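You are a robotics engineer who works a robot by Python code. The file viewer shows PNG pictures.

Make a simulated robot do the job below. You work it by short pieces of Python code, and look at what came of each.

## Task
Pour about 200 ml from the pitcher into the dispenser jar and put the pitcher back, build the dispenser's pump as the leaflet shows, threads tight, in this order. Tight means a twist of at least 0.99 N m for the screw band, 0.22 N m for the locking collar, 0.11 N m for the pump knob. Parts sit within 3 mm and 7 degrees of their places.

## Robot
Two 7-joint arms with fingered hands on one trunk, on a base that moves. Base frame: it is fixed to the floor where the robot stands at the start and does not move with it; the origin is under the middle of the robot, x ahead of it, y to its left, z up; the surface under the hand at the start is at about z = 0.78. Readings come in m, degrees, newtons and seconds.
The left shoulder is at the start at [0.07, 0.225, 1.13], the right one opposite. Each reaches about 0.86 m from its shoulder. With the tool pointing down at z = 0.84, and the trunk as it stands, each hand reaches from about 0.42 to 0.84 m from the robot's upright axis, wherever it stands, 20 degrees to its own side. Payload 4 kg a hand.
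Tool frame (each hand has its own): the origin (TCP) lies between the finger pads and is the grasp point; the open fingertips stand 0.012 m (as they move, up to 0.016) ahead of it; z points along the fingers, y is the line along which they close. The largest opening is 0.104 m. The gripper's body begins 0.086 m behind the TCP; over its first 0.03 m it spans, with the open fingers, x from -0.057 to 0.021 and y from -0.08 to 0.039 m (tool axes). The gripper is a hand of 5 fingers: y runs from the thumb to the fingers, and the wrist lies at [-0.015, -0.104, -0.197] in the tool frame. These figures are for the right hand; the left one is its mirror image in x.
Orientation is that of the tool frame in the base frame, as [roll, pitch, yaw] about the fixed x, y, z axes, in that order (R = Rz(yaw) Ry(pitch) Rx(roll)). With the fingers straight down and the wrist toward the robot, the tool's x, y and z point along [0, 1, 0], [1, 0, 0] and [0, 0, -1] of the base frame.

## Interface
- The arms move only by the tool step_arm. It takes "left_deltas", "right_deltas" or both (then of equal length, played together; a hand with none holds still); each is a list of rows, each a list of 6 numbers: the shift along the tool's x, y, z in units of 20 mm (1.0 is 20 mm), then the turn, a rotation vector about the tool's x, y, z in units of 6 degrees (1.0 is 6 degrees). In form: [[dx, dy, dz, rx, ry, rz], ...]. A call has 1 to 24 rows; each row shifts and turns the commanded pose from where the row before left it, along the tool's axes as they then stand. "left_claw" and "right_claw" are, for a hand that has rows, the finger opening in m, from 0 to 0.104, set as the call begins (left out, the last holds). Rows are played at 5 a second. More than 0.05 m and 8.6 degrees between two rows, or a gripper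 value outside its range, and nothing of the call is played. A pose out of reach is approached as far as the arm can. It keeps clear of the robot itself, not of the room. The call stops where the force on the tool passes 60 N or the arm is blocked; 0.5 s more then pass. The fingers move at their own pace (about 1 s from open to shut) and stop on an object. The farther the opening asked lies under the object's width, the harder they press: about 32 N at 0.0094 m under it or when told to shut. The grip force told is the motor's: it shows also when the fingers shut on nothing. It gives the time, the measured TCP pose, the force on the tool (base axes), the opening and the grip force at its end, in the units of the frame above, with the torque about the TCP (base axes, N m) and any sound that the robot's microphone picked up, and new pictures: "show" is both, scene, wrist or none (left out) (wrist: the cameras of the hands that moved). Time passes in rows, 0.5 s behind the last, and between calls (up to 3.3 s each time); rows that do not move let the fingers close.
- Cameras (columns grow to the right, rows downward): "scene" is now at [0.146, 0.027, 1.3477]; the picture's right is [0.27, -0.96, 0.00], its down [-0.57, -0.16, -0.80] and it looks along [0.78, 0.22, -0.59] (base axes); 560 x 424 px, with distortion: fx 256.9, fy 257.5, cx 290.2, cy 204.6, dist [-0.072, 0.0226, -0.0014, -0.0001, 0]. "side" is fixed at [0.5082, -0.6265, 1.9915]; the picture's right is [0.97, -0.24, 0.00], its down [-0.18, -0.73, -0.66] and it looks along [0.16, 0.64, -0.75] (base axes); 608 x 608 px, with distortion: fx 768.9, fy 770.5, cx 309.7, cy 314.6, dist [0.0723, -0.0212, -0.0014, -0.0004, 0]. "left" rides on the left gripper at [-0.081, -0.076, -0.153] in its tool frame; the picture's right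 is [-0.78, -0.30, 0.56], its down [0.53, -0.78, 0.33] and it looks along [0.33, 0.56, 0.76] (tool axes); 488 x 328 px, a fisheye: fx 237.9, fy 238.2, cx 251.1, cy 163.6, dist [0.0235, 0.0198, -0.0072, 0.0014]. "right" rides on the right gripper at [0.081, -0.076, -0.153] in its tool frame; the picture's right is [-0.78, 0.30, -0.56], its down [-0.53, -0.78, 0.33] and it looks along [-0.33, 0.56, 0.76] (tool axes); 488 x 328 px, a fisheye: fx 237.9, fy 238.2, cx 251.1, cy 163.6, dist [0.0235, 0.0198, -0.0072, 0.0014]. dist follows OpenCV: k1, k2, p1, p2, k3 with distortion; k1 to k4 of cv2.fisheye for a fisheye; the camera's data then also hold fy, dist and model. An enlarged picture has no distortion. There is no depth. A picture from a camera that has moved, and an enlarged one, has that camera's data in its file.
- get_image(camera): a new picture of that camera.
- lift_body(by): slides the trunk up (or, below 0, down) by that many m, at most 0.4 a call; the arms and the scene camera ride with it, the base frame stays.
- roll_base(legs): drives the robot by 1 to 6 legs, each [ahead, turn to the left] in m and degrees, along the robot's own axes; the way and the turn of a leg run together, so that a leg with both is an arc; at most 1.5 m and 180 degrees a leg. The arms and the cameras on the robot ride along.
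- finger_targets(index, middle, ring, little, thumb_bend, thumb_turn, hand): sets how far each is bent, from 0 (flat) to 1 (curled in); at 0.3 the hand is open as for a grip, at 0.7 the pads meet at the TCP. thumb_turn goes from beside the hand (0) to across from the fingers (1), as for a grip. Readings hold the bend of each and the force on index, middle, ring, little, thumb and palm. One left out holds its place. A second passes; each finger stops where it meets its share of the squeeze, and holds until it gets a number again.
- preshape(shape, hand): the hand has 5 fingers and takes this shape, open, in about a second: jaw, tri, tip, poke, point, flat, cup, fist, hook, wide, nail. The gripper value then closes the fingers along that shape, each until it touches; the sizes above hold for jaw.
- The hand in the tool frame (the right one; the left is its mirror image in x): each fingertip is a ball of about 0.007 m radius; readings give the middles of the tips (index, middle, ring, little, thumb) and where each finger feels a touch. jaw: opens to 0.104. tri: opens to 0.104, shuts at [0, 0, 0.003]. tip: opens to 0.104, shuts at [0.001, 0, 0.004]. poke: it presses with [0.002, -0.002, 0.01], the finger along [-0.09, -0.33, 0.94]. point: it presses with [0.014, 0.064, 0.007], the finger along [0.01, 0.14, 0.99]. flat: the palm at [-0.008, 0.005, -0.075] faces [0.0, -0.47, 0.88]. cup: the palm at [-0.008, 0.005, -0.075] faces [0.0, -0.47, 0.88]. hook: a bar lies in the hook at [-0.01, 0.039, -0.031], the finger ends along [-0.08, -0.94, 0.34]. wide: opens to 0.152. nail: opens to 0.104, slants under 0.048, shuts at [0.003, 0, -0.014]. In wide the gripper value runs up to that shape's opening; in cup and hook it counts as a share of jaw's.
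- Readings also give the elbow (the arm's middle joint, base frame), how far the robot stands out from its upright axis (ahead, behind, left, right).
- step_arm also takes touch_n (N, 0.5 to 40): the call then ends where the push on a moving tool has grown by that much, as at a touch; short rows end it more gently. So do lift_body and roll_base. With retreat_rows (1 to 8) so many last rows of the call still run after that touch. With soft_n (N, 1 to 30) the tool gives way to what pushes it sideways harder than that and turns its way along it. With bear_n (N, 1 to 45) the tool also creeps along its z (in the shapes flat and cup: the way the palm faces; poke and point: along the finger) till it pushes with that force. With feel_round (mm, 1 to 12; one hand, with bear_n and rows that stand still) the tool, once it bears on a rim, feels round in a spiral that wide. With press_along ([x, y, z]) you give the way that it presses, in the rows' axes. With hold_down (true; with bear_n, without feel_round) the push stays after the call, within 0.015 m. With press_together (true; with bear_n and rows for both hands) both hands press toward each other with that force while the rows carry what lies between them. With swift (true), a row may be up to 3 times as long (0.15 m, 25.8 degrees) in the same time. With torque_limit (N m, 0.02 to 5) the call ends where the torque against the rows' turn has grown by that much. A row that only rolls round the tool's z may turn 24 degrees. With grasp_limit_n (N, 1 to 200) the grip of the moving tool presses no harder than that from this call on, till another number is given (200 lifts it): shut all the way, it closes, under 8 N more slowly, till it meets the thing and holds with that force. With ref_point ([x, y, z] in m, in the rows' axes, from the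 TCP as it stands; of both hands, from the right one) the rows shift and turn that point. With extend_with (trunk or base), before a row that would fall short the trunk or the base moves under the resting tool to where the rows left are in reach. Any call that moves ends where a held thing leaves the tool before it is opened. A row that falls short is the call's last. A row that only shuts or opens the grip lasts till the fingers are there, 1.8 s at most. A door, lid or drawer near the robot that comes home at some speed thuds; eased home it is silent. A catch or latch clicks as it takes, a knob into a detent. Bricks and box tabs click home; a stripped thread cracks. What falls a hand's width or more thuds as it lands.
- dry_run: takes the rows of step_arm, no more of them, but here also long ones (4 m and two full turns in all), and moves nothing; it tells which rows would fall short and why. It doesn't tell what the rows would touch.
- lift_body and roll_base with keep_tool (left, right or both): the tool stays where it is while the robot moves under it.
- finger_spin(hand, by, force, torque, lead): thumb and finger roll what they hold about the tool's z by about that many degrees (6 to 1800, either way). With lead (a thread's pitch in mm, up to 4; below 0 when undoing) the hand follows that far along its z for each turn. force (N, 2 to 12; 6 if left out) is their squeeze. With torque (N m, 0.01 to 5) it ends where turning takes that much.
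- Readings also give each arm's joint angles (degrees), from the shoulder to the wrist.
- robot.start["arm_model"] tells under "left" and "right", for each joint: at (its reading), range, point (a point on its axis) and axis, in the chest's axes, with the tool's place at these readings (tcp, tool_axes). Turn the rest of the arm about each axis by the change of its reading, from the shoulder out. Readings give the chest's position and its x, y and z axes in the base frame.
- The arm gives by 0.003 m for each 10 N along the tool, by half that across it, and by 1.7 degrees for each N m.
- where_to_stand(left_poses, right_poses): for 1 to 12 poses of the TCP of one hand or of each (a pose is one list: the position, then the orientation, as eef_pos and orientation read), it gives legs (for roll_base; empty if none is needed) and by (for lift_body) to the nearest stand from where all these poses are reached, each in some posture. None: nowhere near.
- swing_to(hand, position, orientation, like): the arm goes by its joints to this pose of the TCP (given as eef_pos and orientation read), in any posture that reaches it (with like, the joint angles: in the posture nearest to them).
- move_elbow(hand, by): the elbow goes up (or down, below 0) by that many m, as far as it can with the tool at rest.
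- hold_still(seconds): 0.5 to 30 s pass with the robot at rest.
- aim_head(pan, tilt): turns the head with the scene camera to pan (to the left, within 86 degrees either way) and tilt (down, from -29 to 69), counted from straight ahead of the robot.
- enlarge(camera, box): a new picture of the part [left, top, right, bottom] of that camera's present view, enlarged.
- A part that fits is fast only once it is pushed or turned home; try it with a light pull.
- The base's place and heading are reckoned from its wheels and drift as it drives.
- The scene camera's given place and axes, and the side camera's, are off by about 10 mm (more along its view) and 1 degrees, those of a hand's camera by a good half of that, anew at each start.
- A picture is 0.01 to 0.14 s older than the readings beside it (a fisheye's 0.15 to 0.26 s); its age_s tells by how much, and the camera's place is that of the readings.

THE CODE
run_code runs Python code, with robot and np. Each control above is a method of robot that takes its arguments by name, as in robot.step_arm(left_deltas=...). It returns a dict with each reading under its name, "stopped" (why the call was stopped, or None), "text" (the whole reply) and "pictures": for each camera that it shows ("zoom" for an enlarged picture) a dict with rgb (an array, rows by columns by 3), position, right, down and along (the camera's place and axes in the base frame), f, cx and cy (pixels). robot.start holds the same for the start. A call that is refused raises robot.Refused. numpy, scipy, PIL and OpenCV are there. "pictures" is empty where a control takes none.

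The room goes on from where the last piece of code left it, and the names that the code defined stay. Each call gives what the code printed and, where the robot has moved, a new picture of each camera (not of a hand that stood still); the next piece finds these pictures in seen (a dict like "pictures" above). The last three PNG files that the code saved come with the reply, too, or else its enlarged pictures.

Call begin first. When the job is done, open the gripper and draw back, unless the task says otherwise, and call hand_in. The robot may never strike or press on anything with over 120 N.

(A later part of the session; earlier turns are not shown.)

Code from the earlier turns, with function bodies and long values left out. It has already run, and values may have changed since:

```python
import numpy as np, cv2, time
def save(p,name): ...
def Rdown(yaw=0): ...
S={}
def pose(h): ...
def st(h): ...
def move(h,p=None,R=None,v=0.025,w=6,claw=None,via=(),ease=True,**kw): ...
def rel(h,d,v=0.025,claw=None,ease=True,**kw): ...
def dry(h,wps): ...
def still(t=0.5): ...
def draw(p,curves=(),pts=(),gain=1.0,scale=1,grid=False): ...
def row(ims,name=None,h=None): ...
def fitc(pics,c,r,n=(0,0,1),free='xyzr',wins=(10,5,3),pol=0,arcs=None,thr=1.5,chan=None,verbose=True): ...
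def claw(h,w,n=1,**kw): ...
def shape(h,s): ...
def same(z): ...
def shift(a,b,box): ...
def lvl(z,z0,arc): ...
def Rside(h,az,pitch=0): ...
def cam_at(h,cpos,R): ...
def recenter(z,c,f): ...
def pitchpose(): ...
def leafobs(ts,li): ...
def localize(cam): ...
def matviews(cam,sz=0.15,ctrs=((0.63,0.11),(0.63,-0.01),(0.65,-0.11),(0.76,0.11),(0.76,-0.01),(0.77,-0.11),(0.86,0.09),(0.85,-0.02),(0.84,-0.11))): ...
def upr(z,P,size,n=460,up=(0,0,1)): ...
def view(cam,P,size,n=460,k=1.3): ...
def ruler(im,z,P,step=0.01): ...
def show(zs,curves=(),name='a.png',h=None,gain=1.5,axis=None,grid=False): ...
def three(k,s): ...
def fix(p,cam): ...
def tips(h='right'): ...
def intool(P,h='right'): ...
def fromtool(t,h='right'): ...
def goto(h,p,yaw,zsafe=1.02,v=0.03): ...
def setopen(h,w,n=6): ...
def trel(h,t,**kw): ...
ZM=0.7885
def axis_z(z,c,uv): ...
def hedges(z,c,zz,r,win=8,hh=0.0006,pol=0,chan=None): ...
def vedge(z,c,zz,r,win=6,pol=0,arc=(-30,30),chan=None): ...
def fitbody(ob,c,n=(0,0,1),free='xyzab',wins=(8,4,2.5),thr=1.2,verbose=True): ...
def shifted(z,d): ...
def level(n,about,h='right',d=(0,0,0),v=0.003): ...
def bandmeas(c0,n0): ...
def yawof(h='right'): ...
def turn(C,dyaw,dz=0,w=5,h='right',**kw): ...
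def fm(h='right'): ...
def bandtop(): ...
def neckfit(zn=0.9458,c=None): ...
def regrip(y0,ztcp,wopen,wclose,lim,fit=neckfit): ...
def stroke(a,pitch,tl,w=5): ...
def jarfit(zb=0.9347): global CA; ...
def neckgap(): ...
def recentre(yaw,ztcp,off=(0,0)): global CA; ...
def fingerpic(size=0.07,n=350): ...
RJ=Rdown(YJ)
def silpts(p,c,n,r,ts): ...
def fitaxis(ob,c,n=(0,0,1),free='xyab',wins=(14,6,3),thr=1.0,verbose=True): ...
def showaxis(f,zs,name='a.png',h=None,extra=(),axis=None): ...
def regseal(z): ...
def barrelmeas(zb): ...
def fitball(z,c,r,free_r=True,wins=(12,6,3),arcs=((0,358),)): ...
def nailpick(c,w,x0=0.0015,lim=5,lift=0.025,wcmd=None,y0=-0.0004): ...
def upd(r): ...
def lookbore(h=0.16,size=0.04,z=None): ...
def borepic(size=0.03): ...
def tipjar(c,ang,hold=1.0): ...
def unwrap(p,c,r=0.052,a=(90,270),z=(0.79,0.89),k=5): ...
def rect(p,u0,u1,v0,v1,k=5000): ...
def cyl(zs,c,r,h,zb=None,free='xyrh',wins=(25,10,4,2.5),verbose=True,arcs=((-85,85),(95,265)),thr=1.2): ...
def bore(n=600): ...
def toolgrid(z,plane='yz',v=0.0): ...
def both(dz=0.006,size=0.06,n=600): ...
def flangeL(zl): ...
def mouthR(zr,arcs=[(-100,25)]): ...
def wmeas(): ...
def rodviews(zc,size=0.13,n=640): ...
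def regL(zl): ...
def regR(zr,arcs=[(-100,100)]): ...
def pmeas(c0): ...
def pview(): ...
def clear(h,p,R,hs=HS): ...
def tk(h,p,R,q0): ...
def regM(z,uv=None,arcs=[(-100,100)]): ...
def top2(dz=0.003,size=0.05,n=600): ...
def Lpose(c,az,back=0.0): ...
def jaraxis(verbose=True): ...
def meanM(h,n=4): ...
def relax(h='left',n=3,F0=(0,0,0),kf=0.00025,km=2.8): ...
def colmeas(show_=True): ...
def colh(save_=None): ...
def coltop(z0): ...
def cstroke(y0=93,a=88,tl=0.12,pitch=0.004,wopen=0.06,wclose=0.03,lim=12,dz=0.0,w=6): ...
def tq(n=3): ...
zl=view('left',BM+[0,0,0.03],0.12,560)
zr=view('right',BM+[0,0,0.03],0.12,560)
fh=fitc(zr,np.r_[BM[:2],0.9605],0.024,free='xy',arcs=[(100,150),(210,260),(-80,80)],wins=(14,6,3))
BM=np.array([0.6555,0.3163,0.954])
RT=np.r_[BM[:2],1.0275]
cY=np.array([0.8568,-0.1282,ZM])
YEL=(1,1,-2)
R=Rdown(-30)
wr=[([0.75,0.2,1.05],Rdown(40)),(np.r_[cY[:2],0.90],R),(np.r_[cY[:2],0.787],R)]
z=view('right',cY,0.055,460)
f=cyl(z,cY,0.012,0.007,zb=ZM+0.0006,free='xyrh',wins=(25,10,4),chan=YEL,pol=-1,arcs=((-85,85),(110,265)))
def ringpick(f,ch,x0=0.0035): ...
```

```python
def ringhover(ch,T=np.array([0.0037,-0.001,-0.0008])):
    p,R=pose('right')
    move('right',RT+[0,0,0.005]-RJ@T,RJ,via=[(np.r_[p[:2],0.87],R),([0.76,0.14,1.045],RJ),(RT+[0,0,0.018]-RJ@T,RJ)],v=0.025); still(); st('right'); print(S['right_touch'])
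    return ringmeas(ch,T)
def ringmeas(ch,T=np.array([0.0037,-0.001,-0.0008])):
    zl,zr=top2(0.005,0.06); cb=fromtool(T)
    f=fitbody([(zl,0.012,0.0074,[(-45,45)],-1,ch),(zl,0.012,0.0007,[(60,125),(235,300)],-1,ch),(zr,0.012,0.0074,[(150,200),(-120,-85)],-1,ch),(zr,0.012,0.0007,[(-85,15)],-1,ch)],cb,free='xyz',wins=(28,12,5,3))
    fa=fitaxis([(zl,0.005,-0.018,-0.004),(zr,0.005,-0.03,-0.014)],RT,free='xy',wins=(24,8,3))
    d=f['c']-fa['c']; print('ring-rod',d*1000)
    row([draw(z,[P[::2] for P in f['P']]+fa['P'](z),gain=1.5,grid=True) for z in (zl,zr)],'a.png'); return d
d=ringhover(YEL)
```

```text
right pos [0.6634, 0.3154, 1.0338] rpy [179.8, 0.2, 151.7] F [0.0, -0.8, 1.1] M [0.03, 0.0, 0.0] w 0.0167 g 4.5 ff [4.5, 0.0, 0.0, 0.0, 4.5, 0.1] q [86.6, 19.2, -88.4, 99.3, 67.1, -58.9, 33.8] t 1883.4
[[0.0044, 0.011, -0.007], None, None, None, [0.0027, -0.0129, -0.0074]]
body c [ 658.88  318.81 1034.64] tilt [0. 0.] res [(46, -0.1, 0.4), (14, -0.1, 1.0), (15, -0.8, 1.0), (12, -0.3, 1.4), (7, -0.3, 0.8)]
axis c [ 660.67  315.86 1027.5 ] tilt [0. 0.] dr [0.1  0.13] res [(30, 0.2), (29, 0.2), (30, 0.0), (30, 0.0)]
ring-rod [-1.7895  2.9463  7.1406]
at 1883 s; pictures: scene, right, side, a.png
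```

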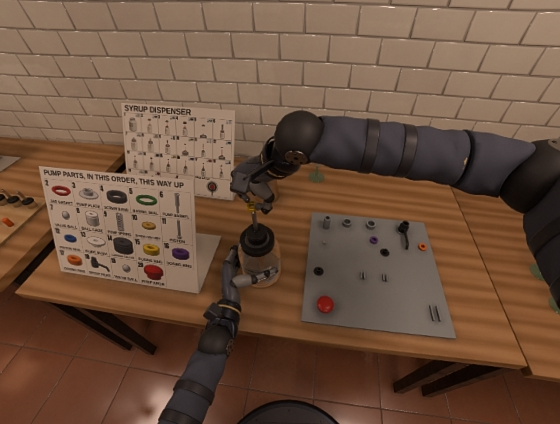

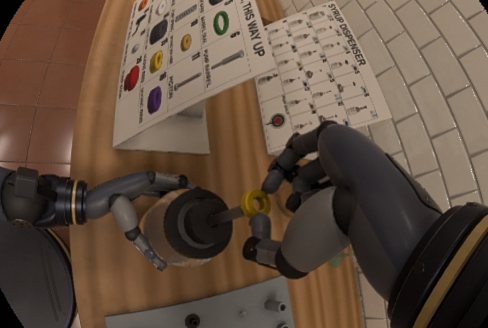

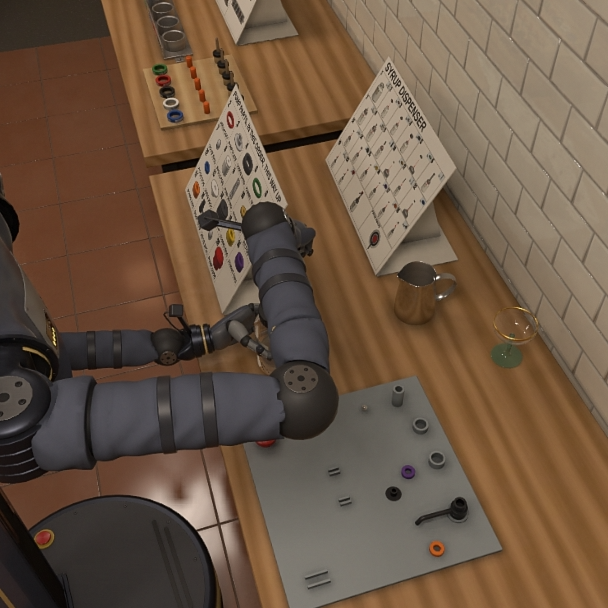

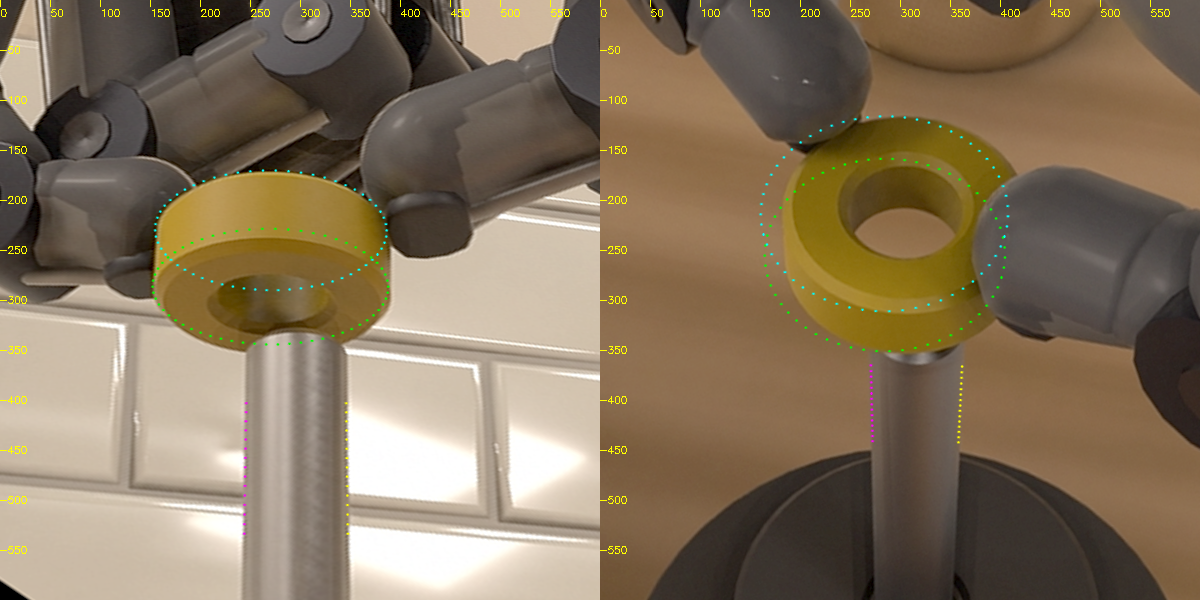

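```python
def ringmeas(ch,T=np.array([0.0037,-0.001,-0.0008]),sv_=True):
    zl,zr=top2(0.005,0.06); cb=fromtool(T)
    fl=fitbody([(zl,0.012,0.0074,[(-45,45)],-1,ch),(zl,0.012,0.0007,[(60,125),(235,300)],-1,ch)],cb,free='yz',wins=(34,12,5,3),verbose=False)
    fr=fitbody([(zr,0.012,0.0074,[(150,200),(-120,-85)],-1,ch),(zr,0.012,0.0007,[(-85,15)],-1,ch)],cb,free='xy',wins=(22,10,5,3),verbose=False)
    al=fitaxis([(zl,0.005,-0.016,-0.004)],RT,free='y',wins=(30,8,3),verbose=False); ar=fitaxis([(zr,0.005,-0.026,-0.013)],RT,free='y',wins=(30,8,3),verbose=False)
    A=[];b=[]
    for z,f,a in ((zl,fl,al),(zr,fr,ar)):
        v=(a['c']-z['position'])[:2]; v/=np.linalg.norm(v); l=np.array([v[1],-v[0]]); A.append(l); b.append(l@(f['c']-a['c'])[:2])
    d=np.linalg.solve(A,b); print('lateral',np.round(np.array(b)*1000,2),'ring-rod',np.round(d*1000,2),'ring bottom',round(fl['c'][2],4))
    row([draw(z,[P[::2] for P in f['P']]+a['P'](z),gain=1.5,grid=True) for z,f,a in ((zl,fl,al),(zr,fr,ar))],'a.png'); return d
rel('right',[-0.0028,-0.0019,-0.001]); still(); d=ringmeas(YEL)
```

```text
lateral [-0.76 -0.8 ] ring-rod [-0.14  0.79] ring bottom 1.0334
at 1884 s; pictures: scene, side, a.png
```

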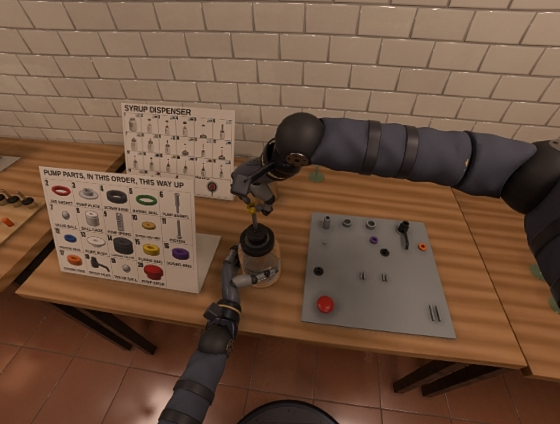

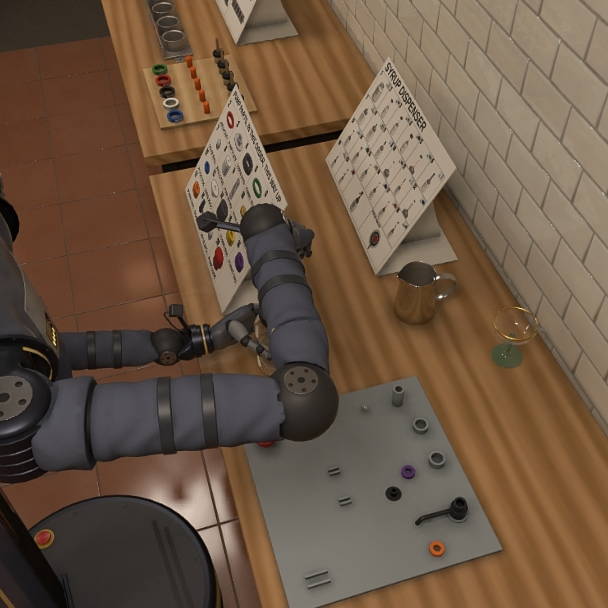

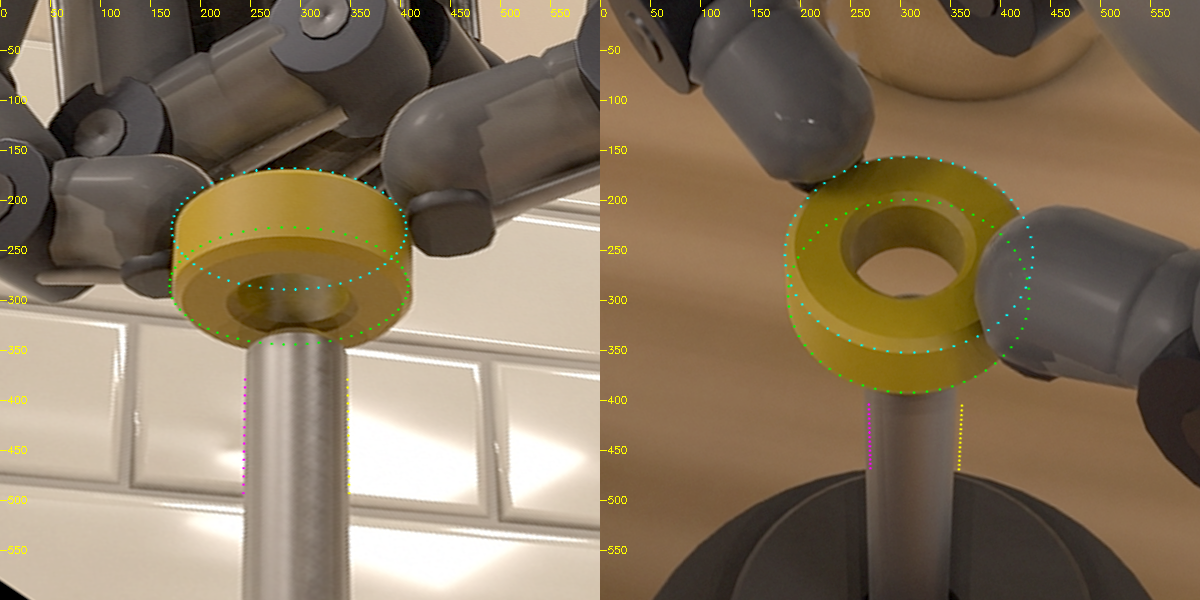

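```python
def ringplace(zseat,dxy=(0,0),zb=None):
    zb=fromtool([0.0037,-0.001,-0.0008])[2] if zb is None else zb
    rel('right',[dxy[0],dxy[1],-0.002]); r=rel('right',[0,0,-0.016],v=0.001,ease=False,touch_n=1.5); print(S['right_touch'])
    if r['stopped']:
        still(); show(top2(0,0.07),axis=RT,grid=True); return
    r=rel('right',[0,0,zseat+0.004-(zb-0.018)],v=0.003,ease=False,touch_n=1.5)
    if not r['stopped']: r=rel('right',[0,0,-0.0055],v=0.0007,ease=False,touch_n=1.0)
    still(); st('right'); print(S['right_mean force'],S['right_touch']); P=np.r_[BM[:2],zseat+0.004]
    z0=view('left',P,0.07,480); claw('right',0.038,5); z1=view('left',P,0.07,480)
    rel('right',[0,0,1.045-pose('right')[0][2]],v=0.01,touch_n=2.5); still()
    show([z0,z1,view('left',BM+[0,0,0.04],0.11,480)],axis=BM)
ringplace(0.961,(-0.0004,-0.0004),1.0334)
```

```text
[[0.0072, 0.0107, -0.0062], None, None, None, [0.0034, -0.0121, -0.0075]]
STOPPED: stopped in row 6 (right hand): the force on the tool changed by as much as was asked; the commanded pose now lies on the row's line, as far along as the tool got
right pos [0.6599, 0.3159, 0.9622] rpy [179.8, 0.2, 151.7] F [0.5, 0.0, -0.1] M [0.01, 0.0, -0.02] w 0.0167 g 5.2 ff [6.0, 0.1, 0.1, 0.0, 6.0, 0.0] q [79.1, 19.2, -91.9, 98.2, 58.3, -54.1, 35.3] t 1894.7
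[0.13, -0.45, 0.48] [[0.005, 0.0109, -0.0066], None, None, None, [0.0047, -0.0123, -0.0082]]
at 1901 s; pictures: scene, right, side, a.png
```

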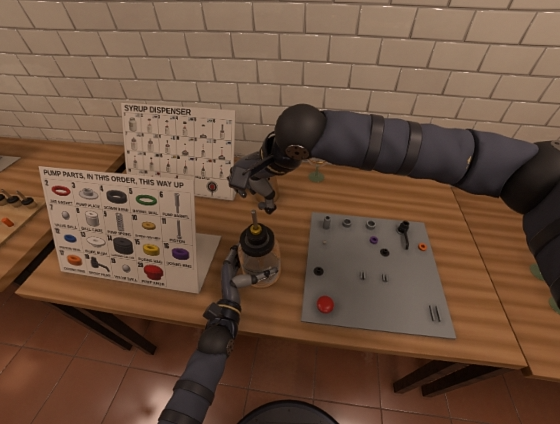

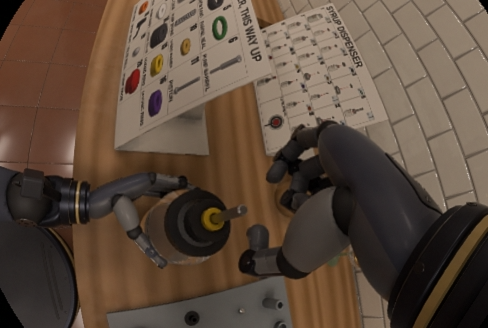

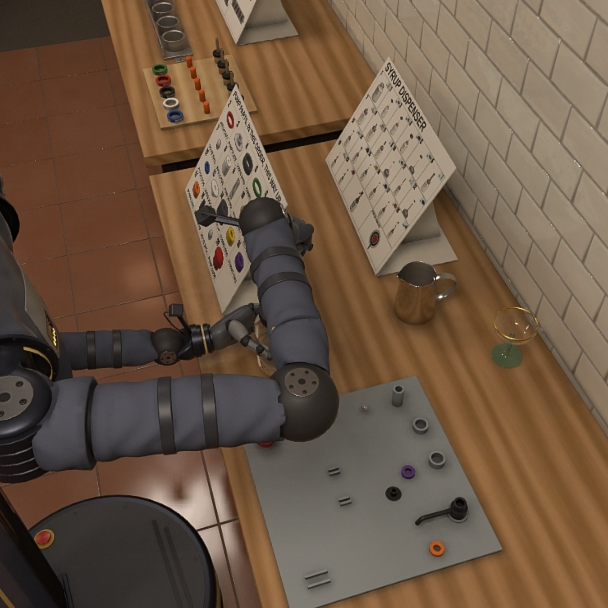

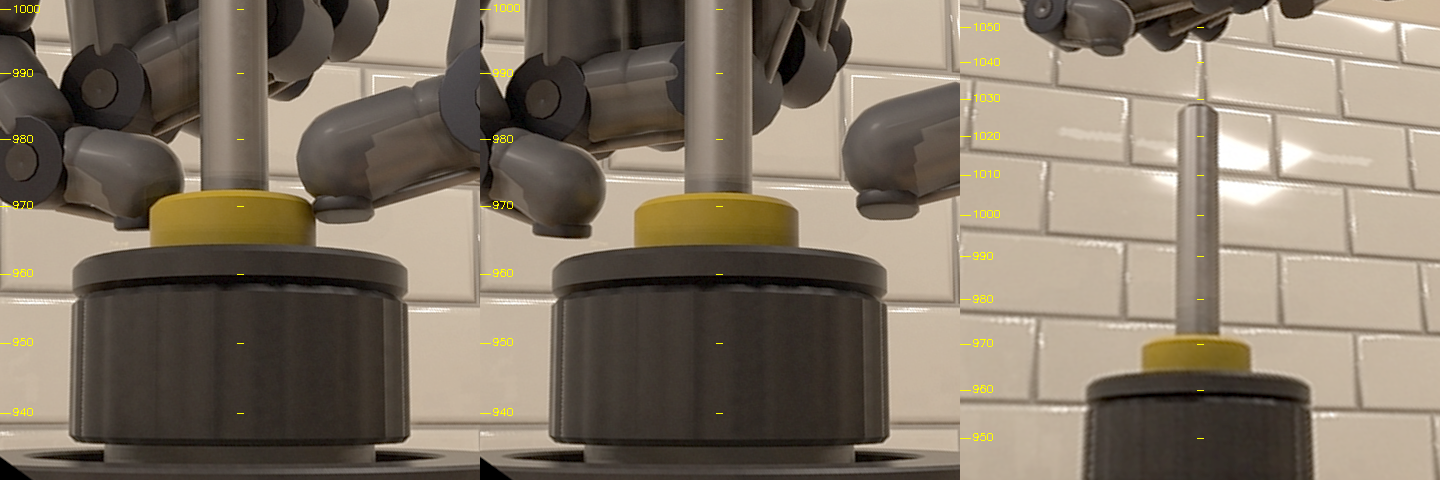

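```python
PUR=(0.5,-1.5,1); cP=np.array([0.8155,0.009,ZM]); claw('right',0.034,3)
R=Rdown(65); move('right',np.r_[cP[:2],0.86]-R@[0.0035,0,0],R,via=[([0.75,0.2,1.045],R)],v=0.03); rel('right',[0,0,-0.04],v=0.006,touch_n=2); still()
z=view('right',cP,0.055,460); f=cyl(z,cP,0.012,0.0068,zb=ZM+0.0006,free='xy',wins=(35,10,4),chan=PUR,pol=-1,arcs=((-85,85),(110,265))); print(intool(f['c']))
save(draw(z,f['P'],gain=1.5),'b.png')
if np.linalg.norm(f['c'][:2]-cP[:2])<0.004: ringpick(f,PUR)
```

```text
cyl xy [814.75   8.9 ] r 12.00 h 6.80 zb 789.1 inl 162/163
[0.0036 0.0021 0.0295]
cyl xy [814.86  11.19] r 12.00 h 6.80 zb 789.1 inl 106/116
[ 0.0033 -0.0004  0.0061]
right pos [0.8185, 0.0105, 0.7864] rpy [179.9, -0.1, 154.8] F [-0.6, 0.6, 0.6] M [0.03, -0.03, -0.02] w 0.0171 g 4.9 ff [5.7, 0.1, 0.0, 0.1, 5.5, 0.0] q [56.1, 40.8, -77.4, 60.2, 104.1, -41.5, -53.6] t 1916.6
[[0.0031, 0.0167, -0.0132], [0.0026, -0.0187, -0.0158]] [[0.0025, 0.0119, -0.008], None, None, None, [0.0013, -0.0112, -0.0082]]
right pos [0.8186, 0.0093, 0.8072] rpy [180.0, -0.1, 154.8] F [-0.2, -0.6, -0.3] M [0.0, 0.0, 0.01] w 0.0171 g 4.6 ff [5.2, 0.0, 0.1, 0.0, 5.1, 0.0] q [59.2, 42.9, -80.1, 63.7, 104.4, -41.7, -50.6] t 1919.2
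[[0.0031, 0.0167, -0.0132], [0.0022, -0.0165, -0.0148]] [[0.0011, 0.0116, -0.008], None, None, None, [0.001, -0.0118, -0.007]]
at 1919 s; pictures: scene, right, side, b.png, a.png
```

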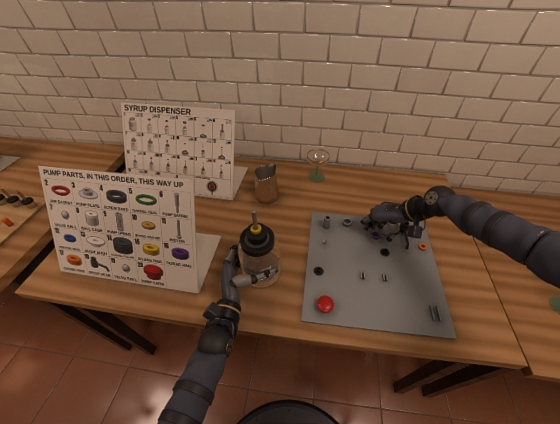

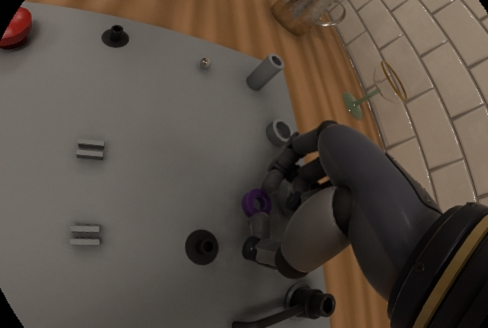

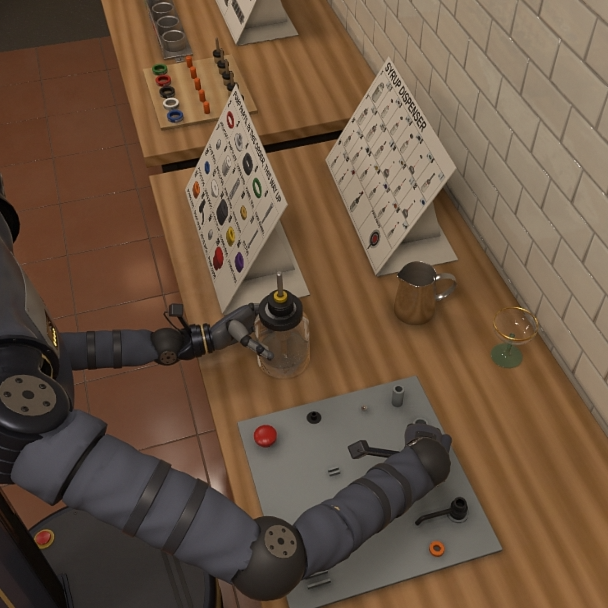

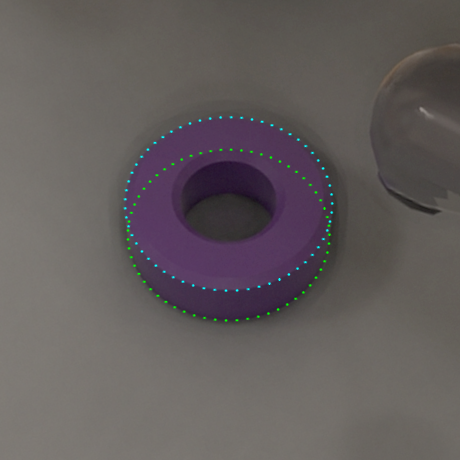

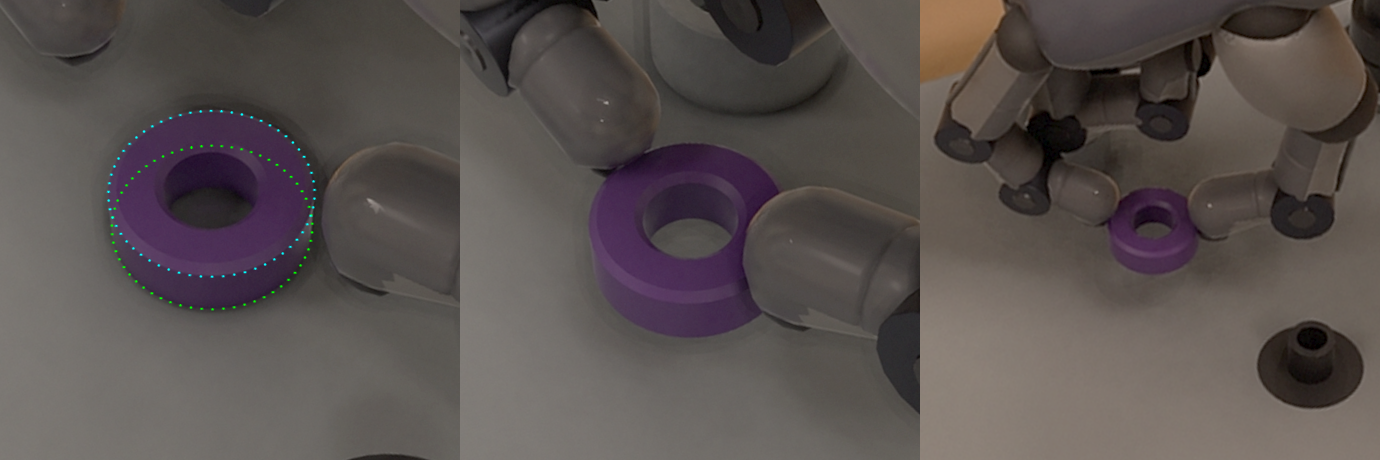

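```python
RT=np.array([0.6565,0.3160,1.0275])
def ringhover(ch,T=np.array([0.0032,-0.0005,-0.0012])):
    p,R=pose('right')
    move('right',RT+[0,0,0.016]-RJ@T,RJ,via=[(np.r_[p[:2],0.87],R),([0.76,0.14,1.045],RJ)],v=0.025); still()
    move('right',RT+[0,0,0.005]-RJ@T,RJ,v=0.005); still(); st('right'); print(S['right_touch'])
    return ringmeas(ch,T)
d=ringhover(PUR)
```

```text
right pos [0.6594, 0.3141, 1.0301] rpy [179.9, 0.1, 151.8] F [-0.4, -0.3, 0.7] M [0.01, 0.03, -0.02] w 0.017 g 5.3 ff [5.2, 0.1, 0.1, 0.0, 5.0, 0.0] q [85.2, 19.5, -87.3, 100.0, 66.2, -60.0, 33.7] t 1928.2
[[0.0011, 0.0107, -0.0082], None, None, None, [0.0009, -0.012, -0.0071]]
lateral [ 0.03 -1.1 ] ring-rod [-2.75  0.41] ring bottom 1.0337
at 1928 s; pictures: scene, right, side, a.png
```

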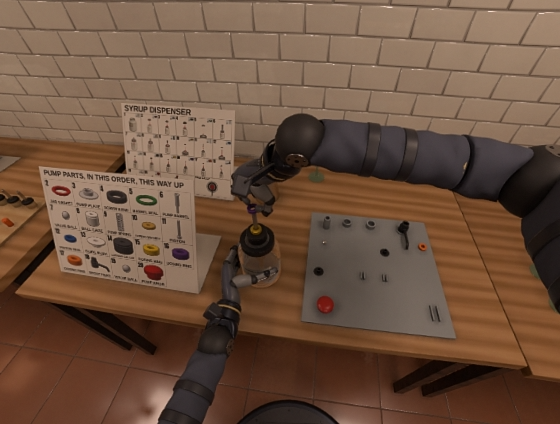

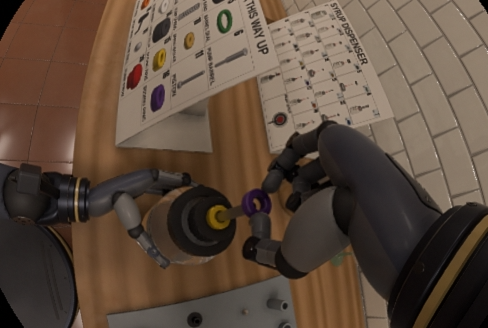

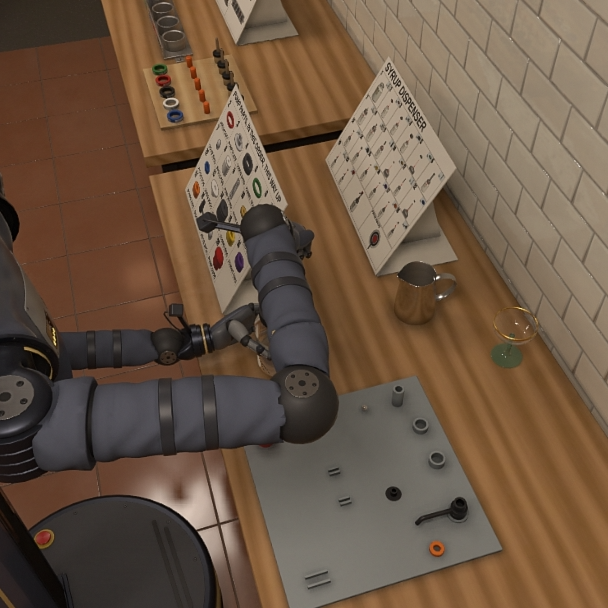

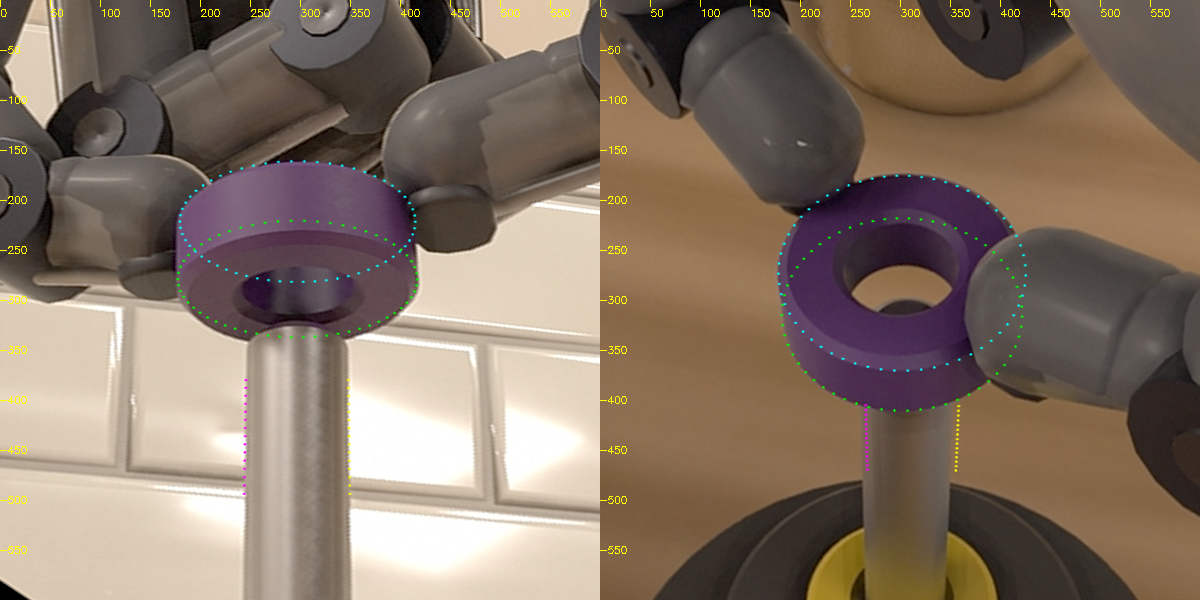

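```python
ringplace(0.9695,(0.0013,-0.0002),1.0335)
```

```text
[[0.0021, 0.0111, -0.0077], None, None, None, [0.0016, -0.0119, -0.0066]]
STOPPED: stopped in row 5 (right hand): the force on the tool changed by as much as was asked; the commanded pose now lies on the row's line, as far along as the tool got
right pos [0.6618, 0.3146, 0.9702] rpy [179.9, 0.1, 151.8] F [-0.4, -0.7, 1.4] M [0.01, -0.01, 0.01] w 0.0171 g 4.7 ff [5.8, 0.0, 0.1, 0.0, 6.0, 0.1] q [79.2, 19.2, -90.9, 98.1, 59.3, -55.0, 34.4] t 1937.9
[-0.75, -0.38, 1.45] [[0.0024, 0.0108, -0.0082], None, None, None, [0.0006, -0.0115, -0.0082]]
at 1944 s; pictures: scene, right, side, a.png
```

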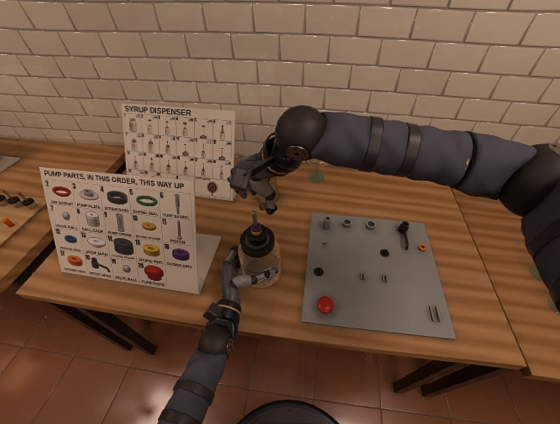

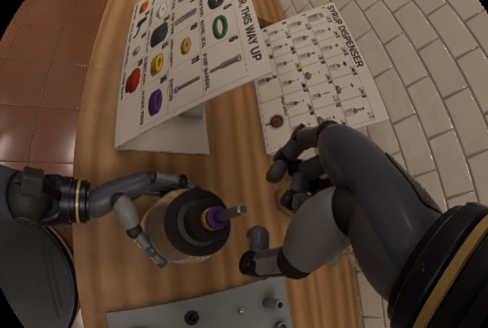

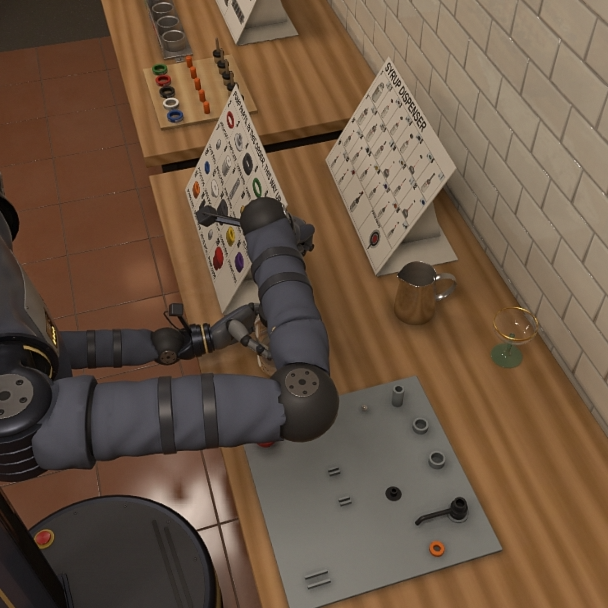

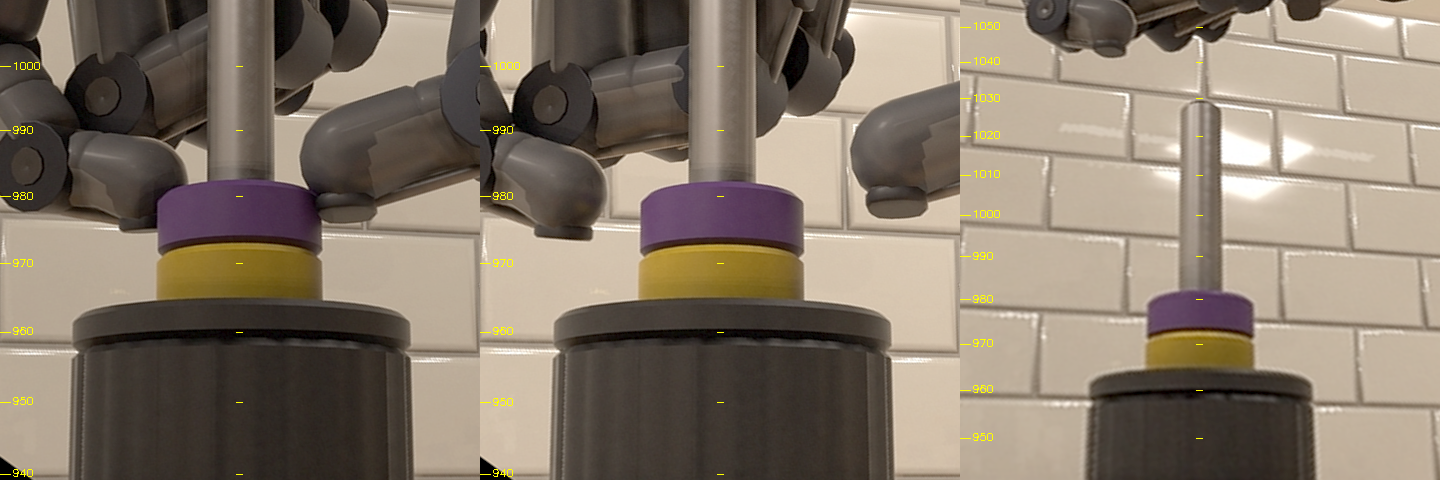

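```python
ORA=(1.3,-0.3,-1); cO=np.array([0.816,-0.1358,ZM]); claw('right',0.034,3)
R=Rdown(10); move('right',np.r_[cO[:2],0.86]-R@[0.0035,0,0],R,via=[([0.75,0.2,1.045],Rdown(55))],v=0.03); rel('right',[0,0,-0.04],v=0.006,touch_n=2); still()
z=view('right',cO,0.055,460); f=cyl(z,cO,0.012,0.0068,zb=ZM+0.0006,free='xy',wins=(35,10,4),chan=ORA,pol=-1,arcs=((-85,85),(110,265))); print(intool(f['c']))
save(draw(z,f['P'],gain=1.5),'b.png')
if np.linalg.norm(f['c'][:2]-cO[:2])<0.004: ringpick(f,ORA)
```

```text
cyl xy [ 816.   -134.83] r 12.00 h 6.80 zb 789.1 inl 164/164
[0.0042 0.0009 0.0317]
cyl xy [ 815.76 -134.99] r 12.00 h 6.80 zb 789.1 inl 114/116
[ 0.0035 -0.0001  0.0082]
right pos [0.8186, -0.1375, 0.7865] rpy [-179.5, -0.1, 99.9] F [-0.7, -0.1, 1.9] M [-0.01, -0.04, -0.02] w 0.0176 g 5.3 ff [5.5, 0.0, 0.1, 0.0, 5.5, 0.0] q [58.3, 58.3, -90.5, 77.5, 49.8, -28.4, 44.3] t 1961.5
[[0.0031, 0.0162, -0.0145], [0.0035, -0.0177, -0.015]] [[0.0037, 0.0108, -0.0084], None, None, None, [0.006, -0.0139, -0.008]]
right pos [0.817, -0.1374, 0.806] rpy [-179.5, 0.0, 99.9] F [0.2, -0.5, -0.5] M [-0.02, -0.01, 0.0] w 0.0175 g 4.6 ff [4.3, 0.0, 0.1, 0.0, 4.1, 0.0] q [59.9, 60.0, -89.9, 80.4, 51.0, -30.8, 43.4] t 1963.9
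[[0.0031, 0.0162, -0.0145], [0.0033, -0.0164, -0.0143]] [[0.005, 0.0105, -0.0081], None, None, None, [0.0071, -0.0122, -0.0077]]
at 1964 s; pictures: scene, right, side, b.png, a.png
```

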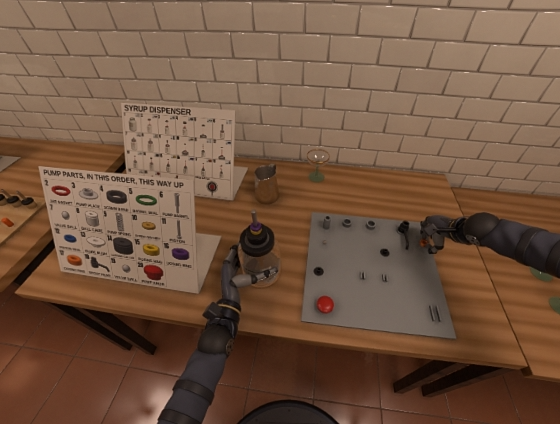

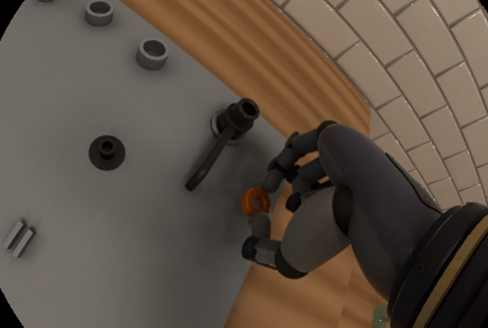

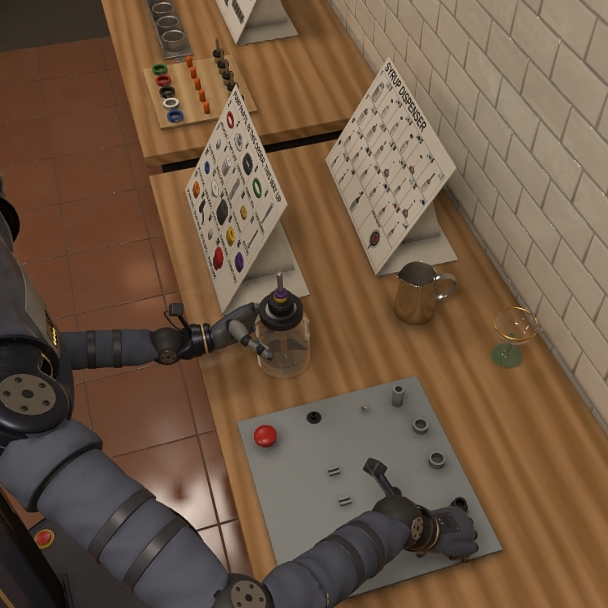

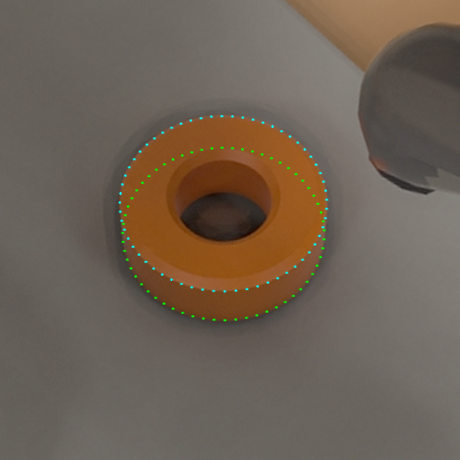

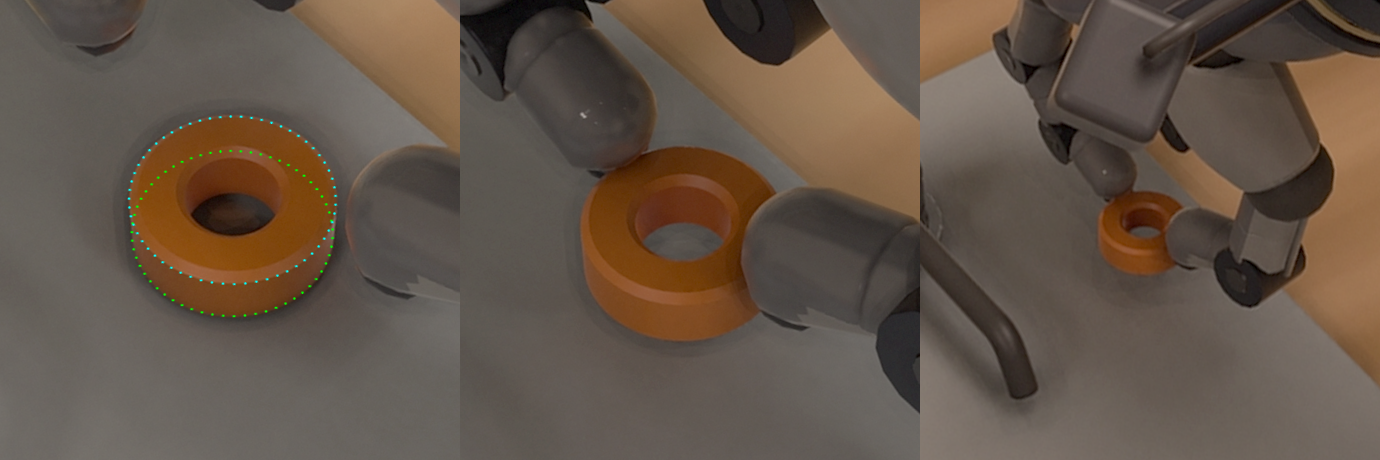

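```python
d=ringhover(ORA,np.array([0.0043,-0.0005,-0.0012]))
```

```text
right pos [0.6632, 0.313, 1.031] rpy [179.9, 0.1, 152.2] F [0.0, 0.4, 0.2] M [0.0, 0.04, 0.0] w 0.0173 g 5.1 ff [4.2, 0.1, 0.0, 0.0, 3.9, 0.1] q [86.0, 19.6, -88.2, 99.5, 67.1, -58.9, 32.9] t 1973.6
[[0.0051, 0.011, -0.0083], None, None, None, [0.0065, -0.0123, -0.0074]]
lateral [-0.31 -1.14] ring-rod [-1.98  0.63] ring bottom 1.035
at 1974 s; pictures: scene, right, side, a.png
```

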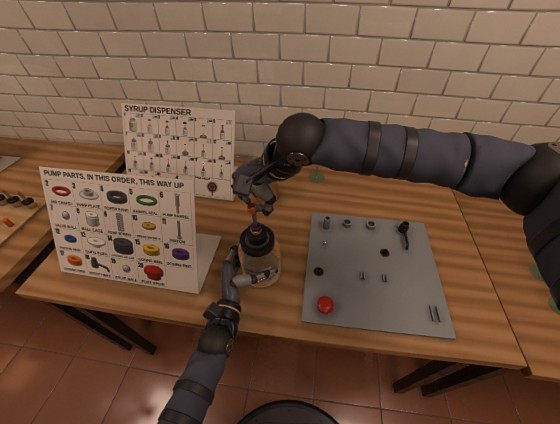

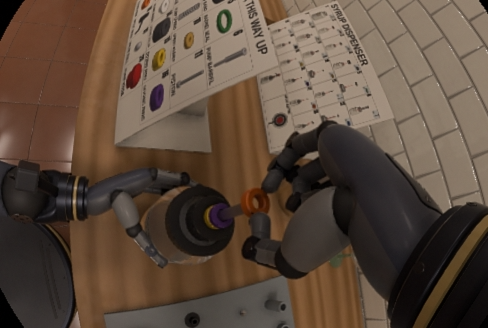

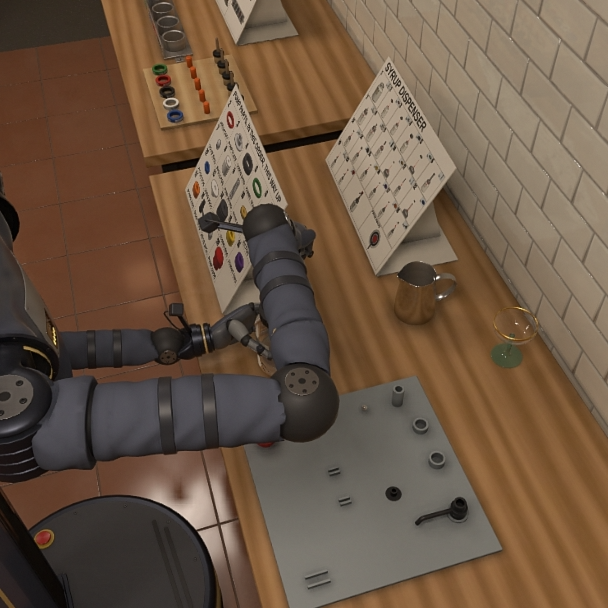

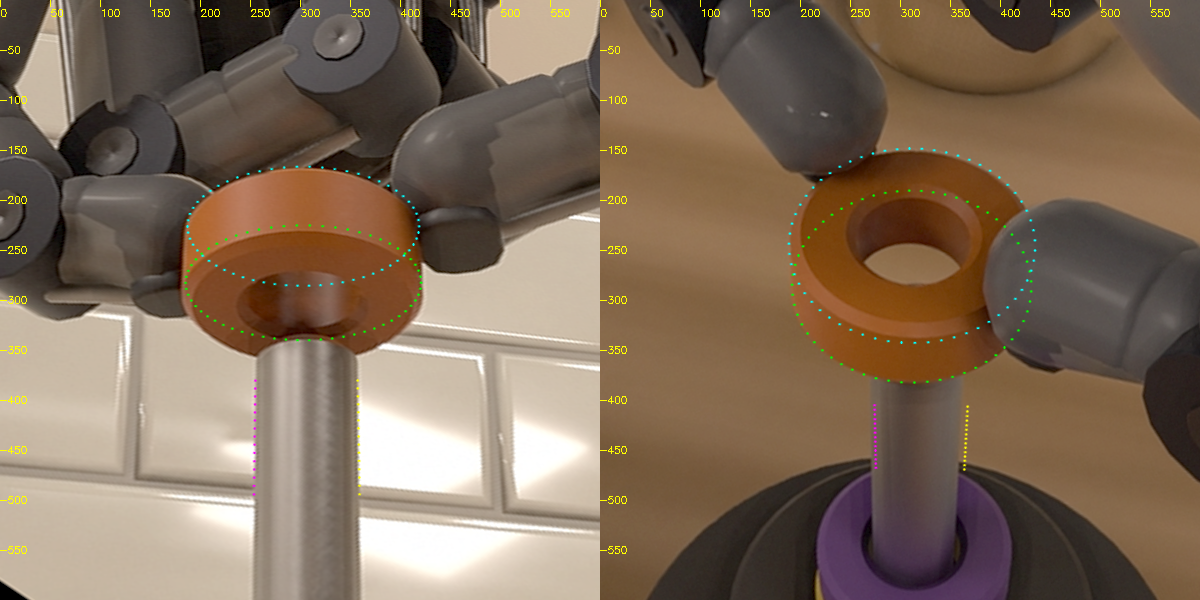

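```python
ringplace(0.9785,(-0.0003,-0.0003),1.0335)
```

```text
[[0.0041, 0.0107, -0.0079], None, None, None, [0.0076, -0.0118, -0.0086]]
STOPPED: stopped in row 7 (right hand): the force on the tool changed by as much as was asked; the commanded pose now lies on the row's line, as far along as the tool got
right pos [0.6619, 0.3148, 0.9788] rpy [179.9, 0.1, 152.2] F [0.1, 0.6, 0.6] M [0.0, -0.04, -0.02] w 0.0172 g 5.2 ff [4.1, 0.0, 0.1, 0.0, 4.0, 0.1] q [80.8, 19.3, -91.4, 98.3, 60.9, -54.8, 34.0] t 1983.0
[-0.08, -0.43, -0.1] [[0.0046, 0.0109, -0.0081], None, None, None, [0.0072, -0.0126, -0.0096]]
at 1989 s; pictures: scene, right, side, a.png
```

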